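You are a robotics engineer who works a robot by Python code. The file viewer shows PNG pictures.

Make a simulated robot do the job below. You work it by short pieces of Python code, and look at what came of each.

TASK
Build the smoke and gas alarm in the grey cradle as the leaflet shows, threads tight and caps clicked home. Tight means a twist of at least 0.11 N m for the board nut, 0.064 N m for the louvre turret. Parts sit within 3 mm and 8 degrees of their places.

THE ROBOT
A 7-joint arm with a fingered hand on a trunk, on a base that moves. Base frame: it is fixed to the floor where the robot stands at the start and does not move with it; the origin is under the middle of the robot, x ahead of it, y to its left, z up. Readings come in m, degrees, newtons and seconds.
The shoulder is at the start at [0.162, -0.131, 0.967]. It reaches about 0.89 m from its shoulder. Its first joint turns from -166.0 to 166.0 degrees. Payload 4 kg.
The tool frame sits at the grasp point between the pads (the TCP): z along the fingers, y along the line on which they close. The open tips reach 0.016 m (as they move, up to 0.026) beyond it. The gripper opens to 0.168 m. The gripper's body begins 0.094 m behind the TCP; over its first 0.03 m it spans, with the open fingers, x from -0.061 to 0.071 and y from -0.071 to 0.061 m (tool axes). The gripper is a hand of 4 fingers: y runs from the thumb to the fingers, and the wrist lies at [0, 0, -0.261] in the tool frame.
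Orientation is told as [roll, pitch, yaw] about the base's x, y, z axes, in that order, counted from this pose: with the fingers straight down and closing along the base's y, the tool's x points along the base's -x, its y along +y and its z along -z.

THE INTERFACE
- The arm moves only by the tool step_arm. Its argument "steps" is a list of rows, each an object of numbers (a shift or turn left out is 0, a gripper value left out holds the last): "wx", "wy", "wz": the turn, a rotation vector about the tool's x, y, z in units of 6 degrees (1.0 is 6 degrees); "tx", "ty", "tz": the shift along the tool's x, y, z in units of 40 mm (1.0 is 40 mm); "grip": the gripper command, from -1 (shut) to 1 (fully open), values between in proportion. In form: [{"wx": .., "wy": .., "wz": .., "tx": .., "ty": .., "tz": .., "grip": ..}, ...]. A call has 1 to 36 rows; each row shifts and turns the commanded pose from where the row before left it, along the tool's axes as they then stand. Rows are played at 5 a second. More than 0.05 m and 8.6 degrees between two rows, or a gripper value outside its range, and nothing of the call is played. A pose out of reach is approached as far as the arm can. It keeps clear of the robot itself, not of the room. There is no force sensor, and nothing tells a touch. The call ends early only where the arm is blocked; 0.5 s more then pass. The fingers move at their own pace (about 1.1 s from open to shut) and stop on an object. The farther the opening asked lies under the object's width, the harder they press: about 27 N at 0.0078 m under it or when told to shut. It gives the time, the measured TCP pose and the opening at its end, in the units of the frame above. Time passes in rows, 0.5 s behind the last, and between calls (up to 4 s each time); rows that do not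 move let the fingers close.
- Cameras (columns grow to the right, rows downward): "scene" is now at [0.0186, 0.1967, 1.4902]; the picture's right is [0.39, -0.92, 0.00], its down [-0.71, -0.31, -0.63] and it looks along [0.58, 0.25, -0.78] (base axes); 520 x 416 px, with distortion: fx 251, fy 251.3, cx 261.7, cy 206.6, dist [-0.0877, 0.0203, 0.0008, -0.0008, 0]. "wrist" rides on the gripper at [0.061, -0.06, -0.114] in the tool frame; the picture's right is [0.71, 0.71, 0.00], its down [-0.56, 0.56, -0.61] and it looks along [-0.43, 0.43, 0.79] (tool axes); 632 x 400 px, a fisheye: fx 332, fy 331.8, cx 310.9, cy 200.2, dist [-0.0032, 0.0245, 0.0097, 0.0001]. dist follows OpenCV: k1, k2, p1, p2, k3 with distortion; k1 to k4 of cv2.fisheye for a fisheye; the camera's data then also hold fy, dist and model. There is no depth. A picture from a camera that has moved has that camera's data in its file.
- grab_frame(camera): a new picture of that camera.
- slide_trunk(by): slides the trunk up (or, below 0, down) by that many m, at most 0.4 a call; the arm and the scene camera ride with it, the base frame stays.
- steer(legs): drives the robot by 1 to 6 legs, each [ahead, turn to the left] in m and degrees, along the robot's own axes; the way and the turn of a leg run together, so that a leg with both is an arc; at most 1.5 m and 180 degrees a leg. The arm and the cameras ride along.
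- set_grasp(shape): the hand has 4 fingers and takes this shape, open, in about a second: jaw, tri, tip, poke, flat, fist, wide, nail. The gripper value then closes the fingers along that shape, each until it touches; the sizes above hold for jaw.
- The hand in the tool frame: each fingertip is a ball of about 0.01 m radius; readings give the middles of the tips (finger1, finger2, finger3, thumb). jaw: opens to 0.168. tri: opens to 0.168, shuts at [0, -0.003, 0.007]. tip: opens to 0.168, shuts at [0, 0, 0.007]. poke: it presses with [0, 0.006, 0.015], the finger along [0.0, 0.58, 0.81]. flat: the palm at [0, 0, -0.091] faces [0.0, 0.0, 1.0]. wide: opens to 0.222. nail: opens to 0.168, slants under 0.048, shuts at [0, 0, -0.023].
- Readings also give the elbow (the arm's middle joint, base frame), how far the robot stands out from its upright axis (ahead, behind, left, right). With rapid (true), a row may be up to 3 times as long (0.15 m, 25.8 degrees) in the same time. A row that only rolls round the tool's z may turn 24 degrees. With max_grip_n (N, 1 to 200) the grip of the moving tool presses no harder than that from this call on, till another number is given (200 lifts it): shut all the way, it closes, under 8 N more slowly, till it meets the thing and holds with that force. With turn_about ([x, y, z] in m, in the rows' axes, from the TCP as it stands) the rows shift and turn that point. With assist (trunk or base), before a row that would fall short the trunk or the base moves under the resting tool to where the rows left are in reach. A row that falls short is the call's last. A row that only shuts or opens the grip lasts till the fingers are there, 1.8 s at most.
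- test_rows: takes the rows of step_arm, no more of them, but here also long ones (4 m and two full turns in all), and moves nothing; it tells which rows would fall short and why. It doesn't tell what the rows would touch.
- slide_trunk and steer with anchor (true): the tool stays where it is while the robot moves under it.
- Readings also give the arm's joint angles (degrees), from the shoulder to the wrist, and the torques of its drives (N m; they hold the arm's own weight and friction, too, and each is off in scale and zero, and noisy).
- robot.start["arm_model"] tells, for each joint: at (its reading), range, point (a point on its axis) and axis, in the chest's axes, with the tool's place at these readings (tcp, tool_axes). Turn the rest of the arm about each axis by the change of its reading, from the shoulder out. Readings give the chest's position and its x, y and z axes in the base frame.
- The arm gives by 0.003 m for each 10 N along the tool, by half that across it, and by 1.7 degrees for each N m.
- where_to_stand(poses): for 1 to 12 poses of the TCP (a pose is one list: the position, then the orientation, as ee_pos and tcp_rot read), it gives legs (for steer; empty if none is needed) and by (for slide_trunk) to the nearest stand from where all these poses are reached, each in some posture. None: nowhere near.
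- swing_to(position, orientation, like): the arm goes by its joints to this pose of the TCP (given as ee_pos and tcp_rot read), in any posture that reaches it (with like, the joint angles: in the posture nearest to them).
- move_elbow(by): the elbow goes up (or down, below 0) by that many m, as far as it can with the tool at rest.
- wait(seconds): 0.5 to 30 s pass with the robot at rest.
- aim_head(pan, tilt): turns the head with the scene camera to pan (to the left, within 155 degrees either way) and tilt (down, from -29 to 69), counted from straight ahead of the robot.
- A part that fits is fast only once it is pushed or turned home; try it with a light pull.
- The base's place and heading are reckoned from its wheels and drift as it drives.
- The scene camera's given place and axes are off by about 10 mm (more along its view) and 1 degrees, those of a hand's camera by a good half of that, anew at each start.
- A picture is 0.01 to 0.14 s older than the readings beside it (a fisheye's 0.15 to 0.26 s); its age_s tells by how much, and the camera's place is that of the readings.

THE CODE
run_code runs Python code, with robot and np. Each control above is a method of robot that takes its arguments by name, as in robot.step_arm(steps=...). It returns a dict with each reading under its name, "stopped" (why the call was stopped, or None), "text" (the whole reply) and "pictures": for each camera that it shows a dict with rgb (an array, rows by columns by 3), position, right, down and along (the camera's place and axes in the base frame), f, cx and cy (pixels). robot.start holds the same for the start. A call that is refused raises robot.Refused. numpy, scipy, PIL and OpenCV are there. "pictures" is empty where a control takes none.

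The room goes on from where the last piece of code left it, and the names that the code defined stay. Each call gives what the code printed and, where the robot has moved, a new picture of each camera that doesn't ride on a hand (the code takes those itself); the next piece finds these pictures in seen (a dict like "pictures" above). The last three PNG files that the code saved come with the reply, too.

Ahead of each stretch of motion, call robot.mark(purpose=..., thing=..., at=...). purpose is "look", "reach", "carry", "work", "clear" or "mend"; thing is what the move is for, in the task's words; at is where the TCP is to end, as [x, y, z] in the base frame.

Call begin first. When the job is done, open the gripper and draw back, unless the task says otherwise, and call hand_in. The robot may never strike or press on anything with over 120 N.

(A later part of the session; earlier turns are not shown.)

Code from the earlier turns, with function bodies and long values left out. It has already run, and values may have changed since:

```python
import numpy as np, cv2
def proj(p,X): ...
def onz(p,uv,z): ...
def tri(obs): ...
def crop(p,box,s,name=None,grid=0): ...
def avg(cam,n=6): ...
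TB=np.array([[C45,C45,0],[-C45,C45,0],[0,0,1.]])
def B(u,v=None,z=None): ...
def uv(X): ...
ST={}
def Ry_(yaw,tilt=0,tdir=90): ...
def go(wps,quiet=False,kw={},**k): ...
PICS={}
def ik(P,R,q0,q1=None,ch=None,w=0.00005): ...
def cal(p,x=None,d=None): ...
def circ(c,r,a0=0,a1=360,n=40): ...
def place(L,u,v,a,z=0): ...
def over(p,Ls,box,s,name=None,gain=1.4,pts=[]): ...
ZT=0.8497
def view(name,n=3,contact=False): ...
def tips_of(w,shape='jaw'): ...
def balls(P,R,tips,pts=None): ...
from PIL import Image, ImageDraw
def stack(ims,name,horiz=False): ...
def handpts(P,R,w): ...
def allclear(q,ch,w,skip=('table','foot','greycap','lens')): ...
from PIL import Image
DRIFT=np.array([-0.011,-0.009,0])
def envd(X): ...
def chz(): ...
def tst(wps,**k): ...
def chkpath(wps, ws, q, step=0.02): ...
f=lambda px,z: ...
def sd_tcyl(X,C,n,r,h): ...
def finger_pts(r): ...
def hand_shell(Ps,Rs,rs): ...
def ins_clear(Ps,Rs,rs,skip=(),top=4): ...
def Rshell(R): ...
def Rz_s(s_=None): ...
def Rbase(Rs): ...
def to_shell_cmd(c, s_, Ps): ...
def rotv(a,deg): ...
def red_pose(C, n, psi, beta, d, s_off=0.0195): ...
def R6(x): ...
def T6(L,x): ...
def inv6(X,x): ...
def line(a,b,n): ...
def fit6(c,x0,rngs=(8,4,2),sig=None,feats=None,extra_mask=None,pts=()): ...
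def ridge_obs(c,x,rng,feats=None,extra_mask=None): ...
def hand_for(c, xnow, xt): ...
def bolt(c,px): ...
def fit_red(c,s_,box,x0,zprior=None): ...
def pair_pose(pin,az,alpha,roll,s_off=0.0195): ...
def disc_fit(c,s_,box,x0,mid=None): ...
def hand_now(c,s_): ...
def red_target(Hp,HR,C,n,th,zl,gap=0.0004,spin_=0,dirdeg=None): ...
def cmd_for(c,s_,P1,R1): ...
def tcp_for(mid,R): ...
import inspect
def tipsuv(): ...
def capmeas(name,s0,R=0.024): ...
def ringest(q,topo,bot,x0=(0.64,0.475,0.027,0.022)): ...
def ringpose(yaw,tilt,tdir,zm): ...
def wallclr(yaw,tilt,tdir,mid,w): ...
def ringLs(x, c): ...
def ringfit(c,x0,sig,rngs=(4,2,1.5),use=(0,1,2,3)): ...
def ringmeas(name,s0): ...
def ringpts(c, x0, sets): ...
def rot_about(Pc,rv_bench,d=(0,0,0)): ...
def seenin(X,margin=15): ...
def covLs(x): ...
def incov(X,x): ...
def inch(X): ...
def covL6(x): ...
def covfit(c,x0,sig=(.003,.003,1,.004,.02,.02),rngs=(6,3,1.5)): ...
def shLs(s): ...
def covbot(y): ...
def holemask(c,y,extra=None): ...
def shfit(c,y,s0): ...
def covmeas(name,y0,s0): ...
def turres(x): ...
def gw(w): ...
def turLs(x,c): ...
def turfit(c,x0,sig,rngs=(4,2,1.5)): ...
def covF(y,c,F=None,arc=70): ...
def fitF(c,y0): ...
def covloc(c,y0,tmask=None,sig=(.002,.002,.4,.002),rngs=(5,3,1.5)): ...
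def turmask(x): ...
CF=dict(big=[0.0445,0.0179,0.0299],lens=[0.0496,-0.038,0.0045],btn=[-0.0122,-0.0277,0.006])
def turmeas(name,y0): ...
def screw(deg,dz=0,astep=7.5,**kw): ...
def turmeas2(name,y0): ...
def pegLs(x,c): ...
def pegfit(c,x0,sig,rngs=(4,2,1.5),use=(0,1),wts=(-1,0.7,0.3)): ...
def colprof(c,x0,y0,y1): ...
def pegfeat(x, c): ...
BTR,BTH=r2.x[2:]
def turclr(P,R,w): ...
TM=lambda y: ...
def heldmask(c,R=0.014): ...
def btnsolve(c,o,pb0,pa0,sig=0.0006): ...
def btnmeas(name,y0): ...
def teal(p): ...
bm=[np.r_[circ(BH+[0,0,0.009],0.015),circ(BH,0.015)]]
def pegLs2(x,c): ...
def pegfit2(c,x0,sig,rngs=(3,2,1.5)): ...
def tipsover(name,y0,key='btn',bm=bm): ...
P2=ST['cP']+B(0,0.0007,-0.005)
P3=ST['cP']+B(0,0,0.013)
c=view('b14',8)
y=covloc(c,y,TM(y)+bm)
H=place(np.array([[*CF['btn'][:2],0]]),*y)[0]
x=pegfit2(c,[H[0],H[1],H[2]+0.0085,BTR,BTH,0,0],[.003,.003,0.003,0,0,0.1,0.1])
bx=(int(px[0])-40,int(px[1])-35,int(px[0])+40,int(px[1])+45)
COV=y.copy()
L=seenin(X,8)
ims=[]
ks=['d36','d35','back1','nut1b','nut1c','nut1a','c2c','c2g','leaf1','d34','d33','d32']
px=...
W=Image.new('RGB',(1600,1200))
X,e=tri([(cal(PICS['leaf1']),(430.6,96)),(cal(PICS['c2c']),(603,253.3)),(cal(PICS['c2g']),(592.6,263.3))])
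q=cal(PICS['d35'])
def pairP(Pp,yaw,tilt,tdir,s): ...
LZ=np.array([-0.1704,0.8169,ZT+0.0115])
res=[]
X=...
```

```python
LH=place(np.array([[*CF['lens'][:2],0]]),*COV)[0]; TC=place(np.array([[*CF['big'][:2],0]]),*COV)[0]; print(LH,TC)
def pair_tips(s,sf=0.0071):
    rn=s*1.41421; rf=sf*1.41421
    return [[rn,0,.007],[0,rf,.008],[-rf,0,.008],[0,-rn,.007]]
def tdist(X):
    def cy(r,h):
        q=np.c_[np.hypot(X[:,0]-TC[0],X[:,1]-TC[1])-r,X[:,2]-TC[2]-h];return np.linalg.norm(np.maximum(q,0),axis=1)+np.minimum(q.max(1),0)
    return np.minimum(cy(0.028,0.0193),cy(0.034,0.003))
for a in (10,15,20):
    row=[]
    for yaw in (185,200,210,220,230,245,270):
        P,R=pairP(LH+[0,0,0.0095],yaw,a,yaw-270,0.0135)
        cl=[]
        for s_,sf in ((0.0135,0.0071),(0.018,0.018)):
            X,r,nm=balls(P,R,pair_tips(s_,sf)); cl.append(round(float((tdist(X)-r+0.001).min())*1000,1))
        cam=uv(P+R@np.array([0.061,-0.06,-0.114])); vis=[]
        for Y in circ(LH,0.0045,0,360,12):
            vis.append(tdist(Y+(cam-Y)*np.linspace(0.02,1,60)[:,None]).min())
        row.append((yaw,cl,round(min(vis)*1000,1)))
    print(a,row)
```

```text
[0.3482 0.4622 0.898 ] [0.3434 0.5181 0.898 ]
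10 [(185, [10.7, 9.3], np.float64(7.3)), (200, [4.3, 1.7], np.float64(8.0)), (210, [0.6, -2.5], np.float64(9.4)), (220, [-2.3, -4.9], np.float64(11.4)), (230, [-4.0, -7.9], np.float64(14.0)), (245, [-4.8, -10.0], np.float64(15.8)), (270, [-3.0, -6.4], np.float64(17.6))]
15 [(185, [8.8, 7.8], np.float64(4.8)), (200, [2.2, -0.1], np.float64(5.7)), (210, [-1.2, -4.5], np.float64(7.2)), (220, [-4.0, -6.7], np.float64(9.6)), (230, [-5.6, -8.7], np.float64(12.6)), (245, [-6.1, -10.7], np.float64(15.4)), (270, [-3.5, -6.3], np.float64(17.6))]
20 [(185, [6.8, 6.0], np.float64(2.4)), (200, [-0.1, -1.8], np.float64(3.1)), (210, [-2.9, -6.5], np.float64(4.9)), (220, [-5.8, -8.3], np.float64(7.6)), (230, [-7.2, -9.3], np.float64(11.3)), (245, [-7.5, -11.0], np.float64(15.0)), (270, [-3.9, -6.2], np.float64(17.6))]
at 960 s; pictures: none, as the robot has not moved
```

```python
import inspect, glob
import dis
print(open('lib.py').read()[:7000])
print(ST['r']['text'])
print(np.round(uv(ST['cP']),4),np.round(uv(ST['P']),4))
```

```text
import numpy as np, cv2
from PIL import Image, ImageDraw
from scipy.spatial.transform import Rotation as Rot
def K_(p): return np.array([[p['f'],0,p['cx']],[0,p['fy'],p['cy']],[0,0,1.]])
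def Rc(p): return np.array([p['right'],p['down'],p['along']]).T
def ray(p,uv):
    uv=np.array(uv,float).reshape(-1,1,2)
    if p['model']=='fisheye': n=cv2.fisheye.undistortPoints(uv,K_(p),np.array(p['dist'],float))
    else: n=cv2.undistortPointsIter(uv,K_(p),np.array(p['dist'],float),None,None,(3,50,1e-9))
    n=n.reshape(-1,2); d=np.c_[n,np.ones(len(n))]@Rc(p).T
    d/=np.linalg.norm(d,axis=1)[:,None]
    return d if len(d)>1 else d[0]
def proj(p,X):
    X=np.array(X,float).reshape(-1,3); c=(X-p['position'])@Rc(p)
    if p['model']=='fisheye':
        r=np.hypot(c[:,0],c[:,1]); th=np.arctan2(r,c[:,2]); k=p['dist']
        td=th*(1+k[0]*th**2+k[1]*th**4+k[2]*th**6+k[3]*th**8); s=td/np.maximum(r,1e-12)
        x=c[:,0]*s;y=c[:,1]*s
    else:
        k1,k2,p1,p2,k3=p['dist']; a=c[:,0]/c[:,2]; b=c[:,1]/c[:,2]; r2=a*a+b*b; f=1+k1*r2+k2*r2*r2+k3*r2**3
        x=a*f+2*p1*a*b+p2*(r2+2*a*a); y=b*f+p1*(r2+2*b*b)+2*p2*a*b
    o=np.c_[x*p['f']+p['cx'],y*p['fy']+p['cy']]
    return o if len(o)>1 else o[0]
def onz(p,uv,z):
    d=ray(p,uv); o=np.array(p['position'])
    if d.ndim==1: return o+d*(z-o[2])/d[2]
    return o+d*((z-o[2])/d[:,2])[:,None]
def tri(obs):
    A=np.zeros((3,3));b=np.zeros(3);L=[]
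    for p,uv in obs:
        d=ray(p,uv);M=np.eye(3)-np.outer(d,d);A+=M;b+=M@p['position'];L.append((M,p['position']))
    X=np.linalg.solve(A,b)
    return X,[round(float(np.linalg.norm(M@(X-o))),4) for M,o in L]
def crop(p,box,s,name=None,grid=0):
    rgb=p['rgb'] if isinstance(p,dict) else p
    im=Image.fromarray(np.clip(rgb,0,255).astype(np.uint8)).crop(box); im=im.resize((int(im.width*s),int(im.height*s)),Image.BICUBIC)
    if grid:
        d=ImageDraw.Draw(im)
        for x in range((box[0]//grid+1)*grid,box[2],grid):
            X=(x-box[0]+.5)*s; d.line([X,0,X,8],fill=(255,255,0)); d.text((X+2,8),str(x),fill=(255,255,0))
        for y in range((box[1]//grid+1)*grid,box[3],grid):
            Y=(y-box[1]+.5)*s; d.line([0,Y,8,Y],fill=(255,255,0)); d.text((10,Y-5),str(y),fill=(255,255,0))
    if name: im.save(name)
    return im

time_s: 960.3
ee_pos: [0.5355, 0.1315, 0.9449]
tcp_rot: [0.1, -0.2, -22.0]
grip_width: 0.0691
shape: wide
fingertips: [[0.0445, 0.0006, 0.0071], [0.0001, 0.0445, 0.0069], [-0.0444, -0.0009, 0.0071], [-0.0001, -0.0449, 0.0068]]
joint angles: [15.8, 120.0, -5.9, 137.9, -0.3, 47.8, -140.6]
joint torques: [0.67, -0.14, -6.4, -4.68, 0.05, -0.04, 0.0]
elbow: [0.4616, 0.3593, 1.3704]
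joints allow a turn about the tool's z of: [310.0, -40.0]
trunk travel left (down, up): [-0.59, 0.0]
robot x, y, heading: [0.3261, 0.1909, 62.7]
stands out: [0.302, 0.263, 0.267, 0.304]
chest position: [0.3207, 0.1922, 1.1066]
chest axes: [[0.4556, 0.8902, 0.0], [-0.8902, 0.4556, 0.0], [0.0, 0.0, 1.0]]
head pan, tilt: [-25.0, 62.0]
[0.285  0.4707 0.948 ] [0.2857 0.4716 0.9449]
at 960 s; pictures: none, as the robot has not moved
```

```python
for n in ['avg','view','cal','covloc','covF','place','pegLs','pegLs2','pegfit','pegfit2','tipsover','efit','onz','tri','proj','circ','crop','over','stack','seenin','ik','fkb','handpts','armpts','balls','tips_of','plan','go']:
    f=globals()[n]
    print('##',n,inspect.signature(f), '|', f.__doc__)
sc=avg('scene',6)
from PIL import Image
Image.fromarray(np.clip(sc['rgb'],0,255).astype(np.uint8)).resize((1560,1248),Image.LANCZOS).save('s_now.png')
cw=view('w_now',3)
```

```text
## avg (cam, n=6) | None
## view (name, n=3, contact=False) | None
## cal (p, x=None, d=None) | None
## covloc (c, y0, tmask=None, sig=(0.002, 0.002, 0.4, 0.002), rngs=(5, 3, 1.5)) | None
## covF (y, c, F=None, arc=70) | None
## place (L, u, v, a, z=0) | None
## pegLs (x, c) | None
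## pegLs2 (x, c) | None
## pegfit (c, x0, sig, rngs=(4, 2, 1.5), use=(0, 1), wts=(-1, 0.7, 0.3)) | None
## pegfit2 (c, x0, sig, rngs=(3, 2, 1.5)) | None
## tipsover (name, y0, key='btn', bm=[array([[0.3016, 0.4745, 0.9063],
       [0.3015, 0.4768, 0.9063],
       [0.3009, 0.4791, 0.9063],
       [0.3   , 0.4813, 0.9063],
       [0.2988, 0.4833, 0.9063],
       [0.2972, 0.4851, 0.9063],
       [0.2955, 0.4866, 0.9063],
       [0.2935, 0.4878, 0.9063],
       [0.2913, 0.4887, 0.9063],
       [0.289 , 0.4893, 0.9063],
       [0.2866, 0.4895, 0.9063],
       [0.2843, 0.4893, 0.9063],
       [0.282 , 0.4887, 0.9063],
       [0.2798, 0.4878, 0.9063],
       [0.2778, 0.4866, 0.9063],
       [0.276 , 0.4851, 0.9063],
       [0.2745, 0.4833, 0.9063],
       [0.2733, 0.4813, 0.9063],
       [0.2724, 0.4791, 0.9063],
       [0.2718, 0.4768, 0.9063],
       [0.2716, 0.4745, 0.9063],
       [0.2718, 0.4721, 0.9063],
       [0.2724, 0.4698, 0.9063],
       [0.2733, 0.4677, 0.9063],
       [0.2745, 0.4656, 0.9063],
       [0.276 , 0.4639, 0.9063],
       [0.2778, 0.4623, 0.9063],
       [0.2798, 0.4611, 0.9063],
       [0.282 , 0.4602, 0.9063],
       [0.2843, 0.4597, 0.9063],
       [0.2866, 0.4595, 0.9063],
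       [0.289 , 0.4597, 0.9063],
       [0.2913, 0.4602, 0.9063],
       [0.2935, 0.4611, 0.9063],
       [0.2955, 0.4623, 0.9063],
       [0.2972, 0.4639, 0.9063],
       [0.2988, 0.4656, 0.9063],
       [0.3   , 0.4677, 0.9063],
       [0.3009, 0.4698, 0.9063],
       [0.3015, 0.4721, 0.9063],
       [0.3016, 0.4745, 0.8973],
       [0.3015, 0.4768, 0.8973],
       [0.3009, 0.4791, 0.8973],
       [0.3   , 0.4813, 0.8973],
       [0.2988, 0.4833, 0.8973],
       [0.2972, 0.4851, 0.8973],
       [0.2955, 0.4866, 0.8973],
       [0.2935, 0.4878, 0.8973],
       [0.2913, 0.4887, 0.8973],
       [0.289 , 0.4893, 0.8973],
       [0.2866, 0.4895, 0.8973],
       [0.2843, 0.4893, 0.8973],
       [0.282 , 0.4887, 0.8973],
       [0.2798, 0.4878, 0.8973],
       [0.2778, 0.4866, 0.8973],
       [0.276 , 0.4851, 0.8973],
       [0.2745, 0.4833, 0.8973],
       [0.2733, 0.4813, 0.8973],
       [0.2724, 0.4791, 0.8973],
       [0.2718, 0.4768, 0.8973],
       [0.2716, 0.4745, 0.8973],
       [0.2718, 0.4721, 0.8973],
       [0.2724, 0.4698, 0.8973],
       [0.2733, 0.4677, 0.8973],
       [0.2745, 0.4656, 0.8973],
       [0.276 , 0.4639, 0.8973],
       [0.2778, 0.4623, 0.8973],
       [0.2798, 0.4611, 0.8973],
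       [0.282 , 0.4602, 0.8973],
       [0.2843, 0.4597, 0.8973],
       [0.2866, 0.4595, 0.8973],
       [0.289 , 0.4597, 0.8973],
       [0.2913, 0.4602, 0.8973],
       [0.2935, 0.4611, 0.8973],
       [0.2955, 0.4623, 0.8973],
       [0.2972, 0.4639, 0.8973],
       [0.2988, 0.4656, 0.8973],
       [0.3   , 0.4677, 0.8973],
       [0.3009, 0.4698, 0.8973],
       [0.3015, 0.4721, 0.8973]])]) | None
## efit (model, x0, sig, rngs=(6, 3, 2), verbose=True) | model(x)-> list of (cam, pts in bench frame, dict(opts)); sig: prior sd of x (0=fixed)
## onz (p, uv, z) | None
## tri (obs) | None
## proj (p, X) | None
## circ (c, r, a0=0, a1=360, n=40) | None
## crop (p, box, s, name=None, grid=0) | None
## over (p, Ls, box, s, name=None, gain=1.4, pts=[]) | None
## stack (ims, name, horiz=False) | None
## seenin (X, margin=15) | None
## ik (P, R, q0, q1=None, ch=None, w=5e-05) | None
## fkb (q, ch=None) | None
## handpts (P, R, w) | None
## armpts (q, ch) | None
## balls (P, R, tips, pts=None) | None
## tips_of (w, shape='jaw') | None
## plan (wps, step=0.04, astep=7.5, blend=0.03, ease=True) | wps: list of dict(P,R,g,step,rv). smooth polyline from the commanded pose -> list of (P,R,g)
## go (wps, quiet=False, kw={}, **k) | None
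at 960 s; pictures: s_now.png
```

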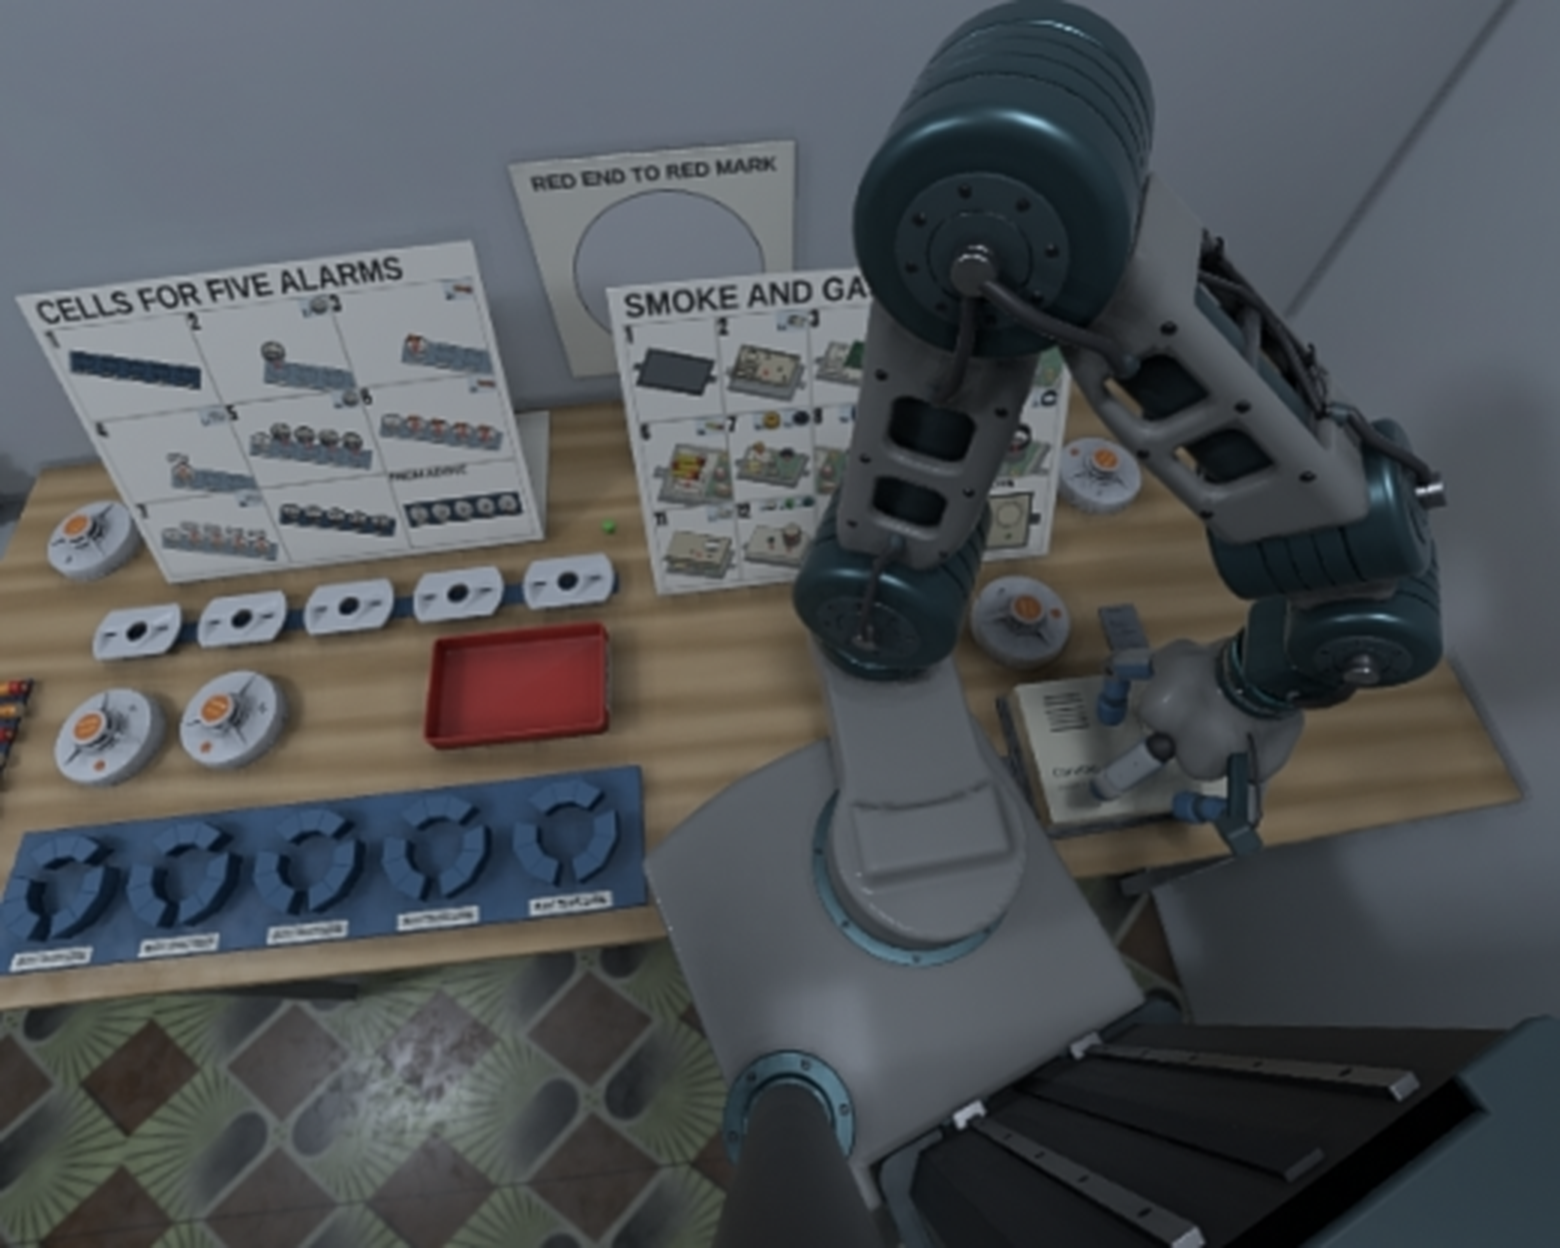

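```python
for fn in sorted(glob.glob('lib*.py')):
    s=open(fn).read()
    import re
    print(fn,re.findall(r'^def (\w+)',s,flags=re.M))
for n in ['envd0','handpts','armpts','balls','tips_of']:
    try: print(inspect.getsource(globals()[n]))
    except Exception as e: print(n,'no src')
q0=np.array(ST['r']['joint angles'])
LP=np.array([-0.1704,0.8169,ZT])
for yaw in (320,330,340,350):
  for tilt in (15,20):
    P,R=pairP(LP+[0,0,0.0118],yaw,tilt,yaw-270,0.0155)
    q=q0.copy()
    o=ik(P,R,[70,100,0,120,0,50,-90])
    a=allclear(o[0],None,0.026)
    print(yaw,tilt,np.round(uv(P),4),np.round(o[0]).astype(int),o[1:] if len(o)<4 else '',{k:v for k,v in a.items() if v[0]<40})
```

```text
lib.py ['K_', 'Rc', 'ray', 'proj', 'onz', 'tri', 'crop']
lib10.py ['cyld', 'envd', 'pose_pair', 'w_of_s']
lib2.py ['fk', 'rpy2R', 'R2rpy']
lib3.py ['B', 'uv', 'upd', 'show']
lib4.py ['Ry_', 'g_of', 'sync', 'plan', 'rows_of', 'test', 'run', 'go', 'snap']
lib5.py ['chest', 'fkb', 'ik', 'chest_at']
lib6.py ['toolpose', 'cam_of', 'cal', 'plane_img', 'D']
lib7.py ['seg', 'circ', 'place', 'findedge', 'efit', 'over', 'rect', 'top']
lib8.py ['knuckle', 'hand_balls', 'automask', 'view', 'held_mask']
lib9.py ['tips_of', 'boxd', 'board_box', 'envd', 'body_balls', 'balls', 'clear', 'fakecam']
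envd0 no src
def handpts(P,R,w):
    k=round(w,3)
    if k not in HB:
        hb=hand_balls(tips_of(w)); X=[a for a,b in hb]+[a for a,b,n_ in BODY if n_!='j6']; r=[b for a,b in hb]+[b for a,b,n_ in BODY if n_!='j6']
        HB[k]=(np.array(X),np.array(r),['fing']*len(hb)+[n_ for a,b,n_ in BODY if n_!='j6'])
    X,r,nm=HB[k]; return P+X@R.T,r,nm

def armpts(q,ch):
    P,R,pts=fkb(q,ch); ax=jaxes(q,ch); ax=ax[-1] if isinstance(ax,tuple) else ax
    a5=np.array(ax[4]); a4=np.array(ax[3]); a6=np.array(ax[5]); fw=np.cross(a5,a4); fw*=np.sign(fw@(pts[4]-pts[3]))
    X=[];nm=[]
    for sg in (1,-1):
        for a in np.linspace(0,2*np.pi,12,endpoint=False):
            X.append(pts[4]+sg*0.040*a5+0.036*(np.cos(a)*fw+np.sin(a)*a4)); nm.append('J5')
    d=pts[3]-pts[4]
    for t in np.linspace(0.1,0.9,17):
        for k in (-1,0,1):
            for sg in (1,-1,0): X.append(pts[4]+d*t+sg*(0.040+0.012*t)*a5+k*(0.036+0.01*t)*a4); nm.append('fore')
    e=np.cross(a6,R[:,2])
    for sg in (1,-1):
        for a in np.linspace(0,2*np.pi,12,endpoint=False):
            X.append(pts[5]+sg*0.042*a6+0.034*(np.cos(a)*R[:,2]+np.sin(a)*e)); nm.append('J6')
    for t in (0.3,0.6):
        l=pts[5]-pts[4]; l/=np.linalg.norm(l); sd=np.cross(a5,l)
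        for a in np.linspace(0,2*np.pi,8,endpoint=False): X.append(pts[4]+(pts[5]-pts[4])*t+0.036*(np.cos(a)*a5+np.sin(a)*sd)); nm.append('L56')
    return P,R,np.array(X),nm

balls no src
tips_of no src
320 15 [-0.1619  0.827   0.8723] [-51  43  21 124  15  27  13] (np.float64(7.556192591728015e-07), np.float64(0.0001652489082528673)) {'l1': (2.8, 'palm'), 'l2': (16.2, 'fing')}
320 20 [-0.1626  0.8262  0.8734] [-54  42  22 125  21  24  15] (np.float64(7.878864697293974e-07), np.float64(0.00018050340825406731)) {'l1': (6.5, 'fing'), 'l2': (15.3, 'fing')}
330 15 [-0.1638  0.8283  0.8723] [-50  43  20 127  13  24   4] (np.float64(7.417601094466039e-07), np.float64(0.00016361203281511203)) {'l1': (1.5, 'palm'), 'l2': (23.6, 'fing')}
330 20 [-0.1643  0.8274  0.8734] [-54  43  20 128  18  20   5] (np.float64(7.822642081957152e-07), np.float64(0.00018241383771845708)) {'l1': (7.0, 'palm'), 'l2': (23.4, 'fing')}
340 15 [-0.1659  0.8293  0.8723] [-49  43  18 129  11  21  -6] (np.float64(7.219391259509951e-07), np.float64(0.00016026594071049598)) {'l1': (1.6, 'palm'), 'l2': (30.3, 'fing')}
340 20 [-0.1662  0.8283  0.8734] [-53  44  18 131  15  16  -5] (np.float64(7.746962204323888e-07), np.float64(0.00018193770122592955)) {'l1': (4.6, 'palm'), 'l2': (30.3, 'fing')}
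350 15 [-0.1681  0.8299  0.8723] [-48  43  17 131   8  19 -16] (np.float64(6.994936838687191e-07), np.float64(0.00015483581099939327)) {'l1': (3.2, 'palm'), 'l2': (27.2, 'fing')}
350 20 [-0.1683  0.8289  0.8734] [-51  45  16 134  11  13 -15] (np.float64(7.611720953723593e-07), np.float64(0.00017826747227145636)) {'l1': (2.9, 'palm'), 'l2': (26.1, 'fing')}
at 960 s; pictures: none, as the robot has not moved
```

```python
def cand(yaw,tilt,tdir,s,dz=0.0115):
    P,R=pairP(LP+[0,0,dz],yaw,tilt,tdir,s); return P,R
# how the clearance varies with yaw / lean, for the open (w=.036) and the pinching hand
q=q0.copy()
way=[dict(P=ST['P'],R=ST['R']),dict(P=B(0.265,0.53,0.985),R=Ry_(338)),dict(P=B(0.17,0.665,0.99),R=Ry_(335,5,60)),dict(P=B(0,0.705,0.985),R=Ry_(332,12,60)),dict(P=B(-0.165,0.715,0.95),R=Ry_(330,20,60))]
qe=chkpath(way,[0.07,0.06,0.045,0.04,0.036],q,step=0.05)
for yaw in (325,330,335):
  for tilt in (20,23,26):
    row=[]
    for s,w in ((0.0155,0.024),(0.02,0.036)):
        P,R=cand(yaw,tilt,yaw-270,0.0155)
        o=ik(P,R,qe); a=allclear(o[0],None,w)
        row.append({k:v for k,v in a.items() if v[0]<25})
    print(yaw,tilt,np.round(o[0]).astype(int),row)
```

```text
[0.275 0.501 0.965] 0.065 [  12  117  -11  138    0   53 -134] (201.9, 'fing') (484.9, 'fore') 375.0 209.1
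[0.265 0.53  0.985] 0.06 [   9  113  -15  138    0   58 -127] (188.2, 'fing') (464.1, 'fore') 374.0 193.5
[0.241 0.564 0.986] 0.056 [   4  111  -20  142   -2   58 -117] (160.9, 'fing') (444.6, 'fore') 372.8 164.3
[0.218 0.598 0.988] 0.052 [   0  107  -24  144   -4   58 -107] (133.7, 'fing') (436.2, 'fore') 340.6 136.8
[0.194 0.631 0.989] 0.049 [ -5 101 -26 146  -5  58 -94] (106.0, 'fing') (441.1, 'fore') 308.2 112.1
[0.17  0.665 0.99 ] 0.045 [-10  95 -26 146  -5  57 -82] (78.7, 'fing') (411.9, 'fing') 276.1 94.3
[0.128 0.675 0.989] 0.044 [-22  97 -28 147  -6  55 -72] (69.9, 'fing') (371.0, 'fing') 267.4 102.5
[0.085 0.685 0.988] 0.042 [-34  97 -27 147  -4  52 -61] (61.4, 'fing') (330.0, 'fing') 258.9 110.3
[0.043 0.695 0.986] 0.041 [-43  92 -26 147   0  49 -48] (52.6, 'fing') (289.0, 'fing') 250.3 76.1
[0.    0.705 0.985] 0.04 [-51  84 -24 146   4  46 -36] (43.8, 'fing') (248.7, 'fing') 241.6 51.9
[-0.041  0.708  0.976] 0.039 [-58  77 -21 146   9  42 -25] (38.0, 'fing') (212.1, 'fing') 240.9 42.5
[-0.083  0.71   0.968] 0.038 [-65  71 -16 145  14  38 -14] (32.2, 'fing') (177.5, 'fing') 240.1 54.7
[-0.124  0.712  0.959] 0.037 [-70  64  -9 141  18  35  -4] (27.4, 'fing') (146.4, 'fing') 239.4 70.9
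[-0.165  0.715  0.95 ] 0.036 [-74  59  -2 137  22  34   5] (40.0, 'fing') (120.4, 'fing') 238.6 99.8
325 20 [-63  55  24 121  19  23   7] [{'l1': (7.6, 'fing'), 'l2': (19.4, 'fing')}, {'l1': (6.2, 'fing'), 'l2': (18.2, 'fing')}]
325 23 [-64  54  25 122  22  21   8] [{'l1': (7.6, 'fing'), 'l2': (19.0, 'fing')}, {'l1': (5.9, 'fing'), 'l2': (17.8, 'fing')}]
325 26 [-66  54  26 122  25  19  10] [{'l1': (7.7, 'fing'), 'l2': (18.7, 'fing')}, {'l1': (5.7, 'fing'), 'l2': (17.3, 'fing')}]
330 20 [-62  55  23 123  18  21   2] [{'l1': (7.0, 'palm'), 'l2': (23.5, 'fing')}, {'l1': (7.0, 'palm'), 'l2': (21.9, 'fing')}]
330 23 [-64  55  24 124  20  18   3] [{'l1': (8.4, 'fing'), 'l2': (23.3, 'fing')}, {'l1': (7.0, 'fing'), 'l2': (21.6, 'fing')}]
330 26 [-66  55  24 125  23  16   5] [{'l1': (8.1, 'fing'), 'l2': (23.1, 'fing')}, {'l1': (6.4, 'fing'), 'l2': (21.1, 'fing')}]
335 20 [-62  55  22 125  16  19  -3] [{'l1': (5.7, 'palm')}, {'l1': (5.7, 'palm')}]
335 23 [-64  55  22 126  18  16  -1] [{'l1': (8.8, 'palm')}, {'l1': (7.6, 'fing')}]
335 26 [-66  55  23 127  21  13   0] [{'l1': (8.7, 'fing')}, {'l1': (7.2, 'fing'), 'l2': (24.7, 'fing')}]
at 960 s; pictures: none, as the robot has not moved
```

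```python
YL,TL=330,20
PG,RG=cand(YL,TL,YL-270,0.0155)
print(np.round(uv(PG),4))
pre=PG+B(-0.006,-0.04,0.04)
way=[dict(P=B(0.272,0.52,0.98),R=Ry_(338),g=gw(0.06)),dict(P=B(0.20,0.665,0.99),R=Ry_(336),g=gw(0.045)),dict(P=B(0,0.708,0.985),R=Ry_(333,4,60),g=gw(0.04)),dict(P=B(-0.15,0.715,0.955),R=Ry_(330,17,60),g=gw(0.036)),dict(P=pre,R=RG,g=gw(0.036))]
qe=chkpath([dict(P=ST['P'],R=ST['R'])]+way+[dict(P=PG,R=RG)],[0.07,0.06,0.045,0.04,0.036,0.036,0.036],q0.copy(),step=0.03)
print(tst(way))
print(allclear(qe,None,0.036))
```

```text
[-0.1643  0.8274  0.8731]
[0.281 0.488 0.957] 0.067 [  14  118   -9  138    0   51 -137] (208.7, 'fing') (497.3, 'fore') 378.0 216.5
[0.277 0.504 0.968] 0.063 [  12  116  -11  138    0   53 -133] (201.7, 'fing') (483.6, 'fore') 374.9 209.0
[0.272 0.52  0.98 ] 0.06 [  10  114  -14  138    0   56 -129] (194.5, 'fing') (472.2, 'fore') 373.9 200.6
[0.26  0.544 0.982] 0.057 [   7  111  -16  139    0   57 -123] (175.3, 'fing') (459.7, 'fore') 376.2 179.4
[0.248 0.568 0.983] 0.055 [   4  107  -18  140    0   58 -116] (155.2, 'fing') (452.3, 'fore') 367.6 158.6
[0.236 0.592 0.985] 0.052 [   1  103  -19  141    0   58 -108] (135.2, 'fing') (450.1, 'fore') 344.0 138.5
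[0.224 0.617 0.987] 0.05 [  -2   99  -19  141    0   59 -101] (115.1, 'fing') (452.2, 'fore') 320.2 118.8
[0.212 0.641 0.988] 0.048 [ -5  94 -18 140   0  59 -93] (95.0, 'fing') (457.2, 'fore') 296.5 100.3
[0.2   0.665 0.99 ] 0.045 [ -8  90 -17 138   0  59 -85] (75.1, 'fing') (439.2, 'fing') 273.0 83.9
[0.171 0.671 0.989] 0.044 [-12  89 -20 141  -1  59 -80] (70.0, 'fing') (411.7, 'fing') 267.3 88.9
[0.143 0.677 0.989] 0.044 [-16  88 -23 143  -1  59 -74] (64.7, 'fing') (383.5, 'fing') 261.4 93.5
[0.114 0.683 0.988] 0.043 [-20  87 -25 145  -1  59 -67] (59.5, 'fing') (355.6, 'fing') 255.8 101.3
[0.086 0.69  0.987] 0.042 [-25  84 -26 146  -1  58 -60] (54.4, 'fing') (327.9, 'fing') 250.1 106.0
[0.057 0.696 0.986] 0.041 [-30  81 -26 146   0  57 -52] (49.3, 'fing') (300.2, 'fing') 244.5 81.2
[0.029 0.702 0.986] 0.041 [-34  78 -26 146   0  56 -44] (44.0, 'fing') (272.7, 'fing') 238.6 59.2
[0.    0.708 0.985] 0.04 [-39  74 -24 145   2  55 -36] (38.8, 'fing') (245.6, 'fing') 233.0 43.6
[-0.025  0.709  0.98 ] 0.039 [-44  71 -23 146   3  52 -30] (37.5, 'fing') (223.4, 'fing') 233.5 40.9
[-0.05   0.71   0.975] 0.039 [-49  68 -22 146   6  48 -23] (34.2, 'fing') (201.7, 'fing') 233.8 41.5
[-0.075  0.712  0.97 ] 0.038 [-54  64 -19 146   9  45 -16] (31.4, 'fing') (181.1, 'fing') 234.4 52.1
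[-0.1    0.713  0.965] 0.037 [-58  61 -16 145  12  42  -9] (28.5, 'fing') (161.7, 'fing') 235.1 57.9
[-0.125  0.714  0.96 ] 0.037 [-62  57 -12 143  15  39  -3] (26.6, 'fing') (143.7, 'fing') 235.5 71.0
[-0.15   0.715  0.955] 0.036 [-66  54  -8 141  18  37   3] (36.9, 'fing') (128.3, 'fing') 236.2 88.3
[-0.157  0.739  0.941] 0.036 [-64  52  -1 138  19  33   4] (12.9, 'fing') (101.6, 'fing') 212.8 75.6
[-0.164  0.763  0.927] 0.036 [-63  50   5 135  19  29   4] (-2.7, 'fing') (75.6, 'fing') 189.5 67.4
[-0.17   0.787  0.913] 0.036 [-61  49  11 131  19  27   5] (-12.9, 'fing') (51.2, 'fing') 166.2 68.2
[-0.167  0.807  0.893] 0.036 [-59  48  16 129  19  23   5] (-6.4, 'fing') (40.2, 'fing') 146.2 65.1
[-0.164  0.827  0.873] 0.036 [-57  47  21 126  18  20   4] (7.0, 'palm') (21.9, 'fing') 126.2 62.1
(15, 'every row is in reach\nfingertips at the last pose, as now bent (base frame): [[0.405, 0.701, 0.894], [0.461, 0.716, 0.916], [0.477, 0.656, 0.916], [0.42, 0.64, 0.894]]')
{'l1': (7.0, 'palm'), 'l2': (21.9, 'fing'), 'wall': (126.2, 'fing'), 'rwall': (793.4, 'fore'), 'rib': (62.1, 'fing')}
at 960 s; pictures: scene
```

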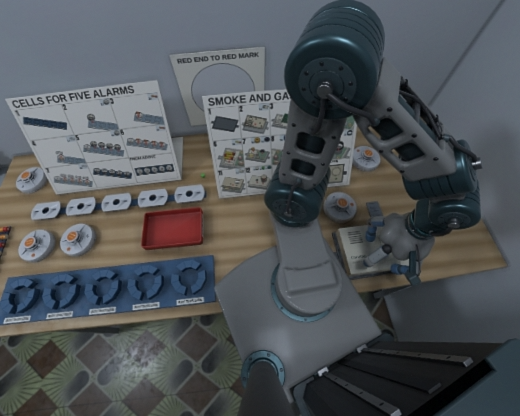

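```python
def hclear(Puv,R,w):
    X,r,nm=handpts(B(Puv),R,w); X=X@TB; e=envd(X)
    dl=np.c_[np.hypot(X[:,0]-LP[0],X[:,1]-LP[1])-0.0062,X[:,2]-ZT-0.012]; dl=np.linalg.norm(np.maximum(dl,0),axis=1)+np.minimum(dl.max(1),0)
    return [float((d-r).min())*1000 for d in (e['l1'],e['l2'],e['foot'],dl)]
PGu=uv(PG)
for dz in (0.06,0.04,0.025,0.012):
    print('dz',dz)
    for v in np.arange(0.75,0.851,0.0125):
        print('  v %.4f'%v,' | '.join('%5.0f %3.0f %3.0f'%tuple(np.array(hclear([u,v,PGu[2]+dz],RG,0.036))[[0,1,3]]) for u in (-0.205,-0.195,-0.185,-0.175,-0.165)))
```

```text
dz 0.06
  v 0.7500    39  67  76 |    31  72  72 |    23  77  69 |    15  82  68 |     7  87  67
  v 0.7625    32  57  70 |    25  62  68 |    17  68  65 |     9  72  63 |     1  78  63
  v 0.7750    25  48  65 |    18  53  65 |    10  58  62 |     2  63  61 |    -6  70  60
  v 0.7875    21  39  61 |    11  44  61 |     3  49  61 |    -4  55  58 |   -11  62  55
  v 0.8000    19  30  60 |     9  34  57 |    -1  40  56 |   -11  47  54 |   -16  55  50
  v 0.8125    19  20  54 |     9  25  52 |    -0  32  50 |    -9  40  50 |   -15  49  48
  v 0.8250    22  11  51 |    13  18  48 |     5  26  47 |    -2  35  47 |   -10  44  48
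  v 0.8375    28   3  50 |    20  12  47 |    12  22  46 |     4  30  46 |    -4  37  47
  v 0.8500    34   1  50 |    26   9  48 |    18  16  47 |    10  22  47 |     2  29  47
dz 0.04
  v 0.7500    33  58  60 |    25  63  56 |    17  68  52 |     9  73  50 |     2  79  49
  v 0.7625    26  49  54 |    18  54  50 |    11  59  47 |     3  64  44 |    -5  70  44
  v 0.7750    21  39  47 |    12  45  47 |     4  50  43 |    -3  56  41 |   -11  62  40
  v 0.7875    19  30  42 |     9  35  42 |    -1  41  42 |   -11  48  40 |   -16  55  38
  v 0.8000    19  21  40 |     9  26  40 |    -1  33  40 |   -10  41  37 |   -16  49  32
  v 0.8125    22  11  38 |    13  18  34 |     5  27  32 |    -3  35  32 |   -11  45  29
  v 0.8250    27   4  33 |    19  13  29 |    11  22  28 |     3  31  28 |    -5  38  29
  v 0.8375    34   1  31 |    26  10  28 |    18  16  26 |    10  23  26 |     1  30  27
  v 0.8500    40  -5  32 |    32   2  28 |    24   8  27 |    16  15  27 |     8  22  28
dz 0.025
  v 0.7500    28  51  51 |    21  57  45 |    13  62  41 |     5  67  39 |    -3  73  38
  v 0.7625    22  42  43 |    14  48  39 |     6  52  34 |    -1  58  31 |    -9  65  30
  v 0.7750    19  33  34 |     9  38  34 |    -0  43  29 |    -8  50  27 |   -14  57  26
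  v 0.7875    19  24  28 |     9  29  28 |    -1  35  28 |   -11  43  25 |   -15  51  25
  v 0.8000    20  14  25 |    11  21  25 |     3  28  26 |    -6  37  26 |   -13  46  20
  v 0.8125    25   6  25 |    17  14  23 |     9  23  20 |     1  33  20 |    -7  40  16
  v 0.8250    32   1  21 |    23  11  16 |    15  19  13 |     7  25  13 |    -0  32  15
  v 0.8375    38  -3  19 |    30   4  13 |    22  11  11 |    14  17  11 |     6  24  13
  v 0.8500    45 -10  20 |    36  -4  15 |    28   3  12 |    18   9  12 |     8  16  14
dz 0.012
  v 0.7500    25  46  44 |    17  51  38 |     9  56  33 |     1  62  30 |    -7  68  29
  v 0.7625    20  37  35 |    11  42  30 |     2  47  25 |    -5  53  21 |   -12  60  20
  v 0.7750    19  28  25 |     9  32  24 |    -1  38  19 |   -11  46  15 |   -16  53  13
  v 0.7875    19  18  17 |    10  24  16 |     0  31  16 |    -8  39  12 |   -14  48  12
  v 0.8000    23   9  12 |    14  16  12 |     6  25  13 |    -2  34  13 |    -9  44  12
  v 0.8125    29   2  12 |    21  12  12 |    13  21  12 |     5  29  12 |    -3  36   6
  v 0.8250    35   1  14 |    27   7   7 |    19  14   2 |    11  21   2 |     3  27   5
  v 0.8375    42  -7  10 |    34  -0   2 |    26   6  -2 |    18  13  -2 |     8  19   1
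  v 0.8500    48 -12  12 |    38  -8   4 |    28  -2  -0 |    18   5  -1 |     9  11   3
at 960 s; pictures: none, as the robot has not moved
```

```python
way=[dict(P=B(0.272,0.52,0.98),R=Ry_(338),g=gw(0.06)),dict(P=B(0.20,0.665,0.99),R=Ry_(336),g=gw(0.045)),dict(P=B(0,0.705,0.985),R=Ry_(333,4,60),g=gw(0.04)),dict(P=B(-0.165,0.705,0.96),R=Ry_(330,17,60),g=gw(0.036)),dict(P=B(-0.196,0.765,0.935),R=RG,g=gw(0.036))]
qe=chkpath([way[2]]+way[3:],[0.04,0.036,0.036],np.array([-39,74,-24,145,2,55,-36.]),step=0.03)
print(tst(way))
robot.mark(purpose='reach',thing='green lens',at=[float(x) for x in PG])
r=go(way,kw=dict(settle=2))
print(chz())
cL1=view('wL1',4)
```

```text
[-0.027  0.705  0.981] 0.039 [-45  71 -24 146   4  52 -29] (41.5, 'fing') (223.6, 'fing') 237.7 44.9
[-0.055  0.705  0.977] 0.039 [-50  68 -23 146   6  49 -22] (39.7, 'fing') (201.1, 'fing') 239.1 48.5
[-0.083  0.705  0.972] 0.038 [-55  64 -20 146   9  46 -15] (38.3, 'fing') (180.2, 'fing') 240.9 60.3
[-0.11   0.705  0.968] 0.037 [-60  60 -17 144  13  43  -7] (36.9, 'fing') (161.1, 'fing') 242.7 70.2
[-0.137  0.705  0.964] 0.037 [-65  56 -12 142  16  41  -1] (40.1, 'fing') (144.5, 'fing') 244.3 86.8
[-0.165  0.705  0.96 ] 0.036 [-69  53  -8 140  20  39   5] (52.6, 'fing') (131.5, 'fing') 246.2 106.9
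[-0.175  0.725  0.952] 0.036 [-68  51  -2 136  20  36   6] (37.0, 'fing') (107.9, 'fing') 227.0 101.1
[-0.186  0.745  0.943] 0.036 [-67  49   3 133  21  34   7] (29.3, 'fing') (84.3, 'fing') 207.8 97.9
[-0.196  0.765  0.935] 0.036 [-65  47   8 129  22  33   8] (24.8, 'fing') (60.9, 'fing') 188.6 99.4
(15, 'every row is in reach\nfingertips at the last pose, as now bent (base frame): [[0.37, 0.703, 0.916], [0.427, 0.718, 0.938], [0.443, 0.658, 0.938], [0.386, 0.642, 0.916]]')
t 964.6 uvz [-0.1947  0.767   0.9335] rot [14.5, -14.0, -32.0] w 0.0362 wide stop None
  q [-78.0, 63.7, 13.8, 121.4, 21.3, 33.1, 3.8] tq [-0.04, 0.44, -11.26, -4.46, 0.53, -0.36, -0.04] chestz 1.1067 base [0.0956 0.3656] 62.7
  err uvz mm [ 1.3  2.  -1.5] deg [ 0.06  0.01 -0.2 ]
1.1067
at 965 s; pictures: scene
```

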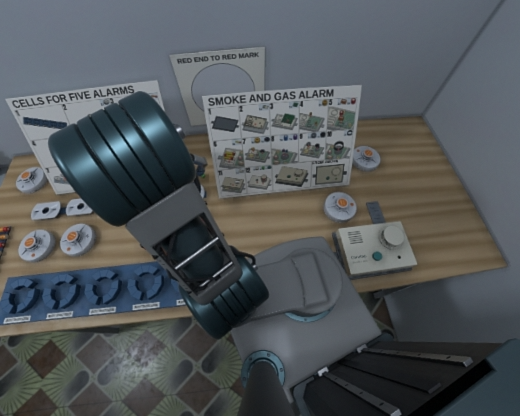

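```python
def lensL(x,c):
    return [(c,circ([x[0],x[1],ZT+0.012],0.0062)),(c,circ([x[0],x[1],ZT+0.005],0.0062)),(c,circ([x[0],x[1],ZT],0.004))]
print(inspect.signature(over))
l1=np.array([[-0.112,0.736,ZT],[-0.112,0.885,1.117]])+DRIFT
E1=l1[0]+np.linspace(0,1,40)[:,None]*(l1[1]-l1[0])
l2=np.array([[-0.230,0.824,ZT],[-0.230,0.978,1.117]])+DRIFT
E2=l2[0]+np.linspace(0,1,40)[:,None]*(l2[1]-l2[0])
def ov(c,Ls,box,s,name,gain=1.3,col=(255,0,0)):
    im=crop(np.clip(np.array(c['rgb'],float)*gain,0,255),box,s); d=ImageDraw.Draw(im)
    for L in Ls:
        p=(np.atleast_2d(proj(c,np.asarray(L)@TB.T))-[box[0],box[1]]+0.5)*s
        for x,y in p: d.ellipse([x-1,y-1,x+1,y+1],fill=col)
    if name: im.save(name)
    return im
print(np.allclose(B(0.1,0.2,0.3),np.array([0.1,0.2,0.3])@TB.T))
ov(cL1,[E1,E2]+[l for _,l in lensL(LP,cL1)],(0,0,632,400),2.5,'a.png')
pc=proj(cL1,B(LP+[0,0,0.006])); print(pc)
bx=(int(pc[0])-35,int(pc[1])-30,int(pc[0])+35,int(pc[1])+30)
stack([ov(cL1,[],bx,10,None),ov(cL1,[l for _,l in lensL(LP,cL1)],bx,10,None)],'b.png',horiz=True)
sc2=avg('scene',8); crop(np.array(sc2['rgb'],float)*1.3,(190,80,440,290),6,'c.png')
```

```text
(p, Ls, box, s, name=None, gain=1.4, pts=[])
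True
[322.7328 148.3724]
at 965 s; pictures: a.png, b.png, c.png
```

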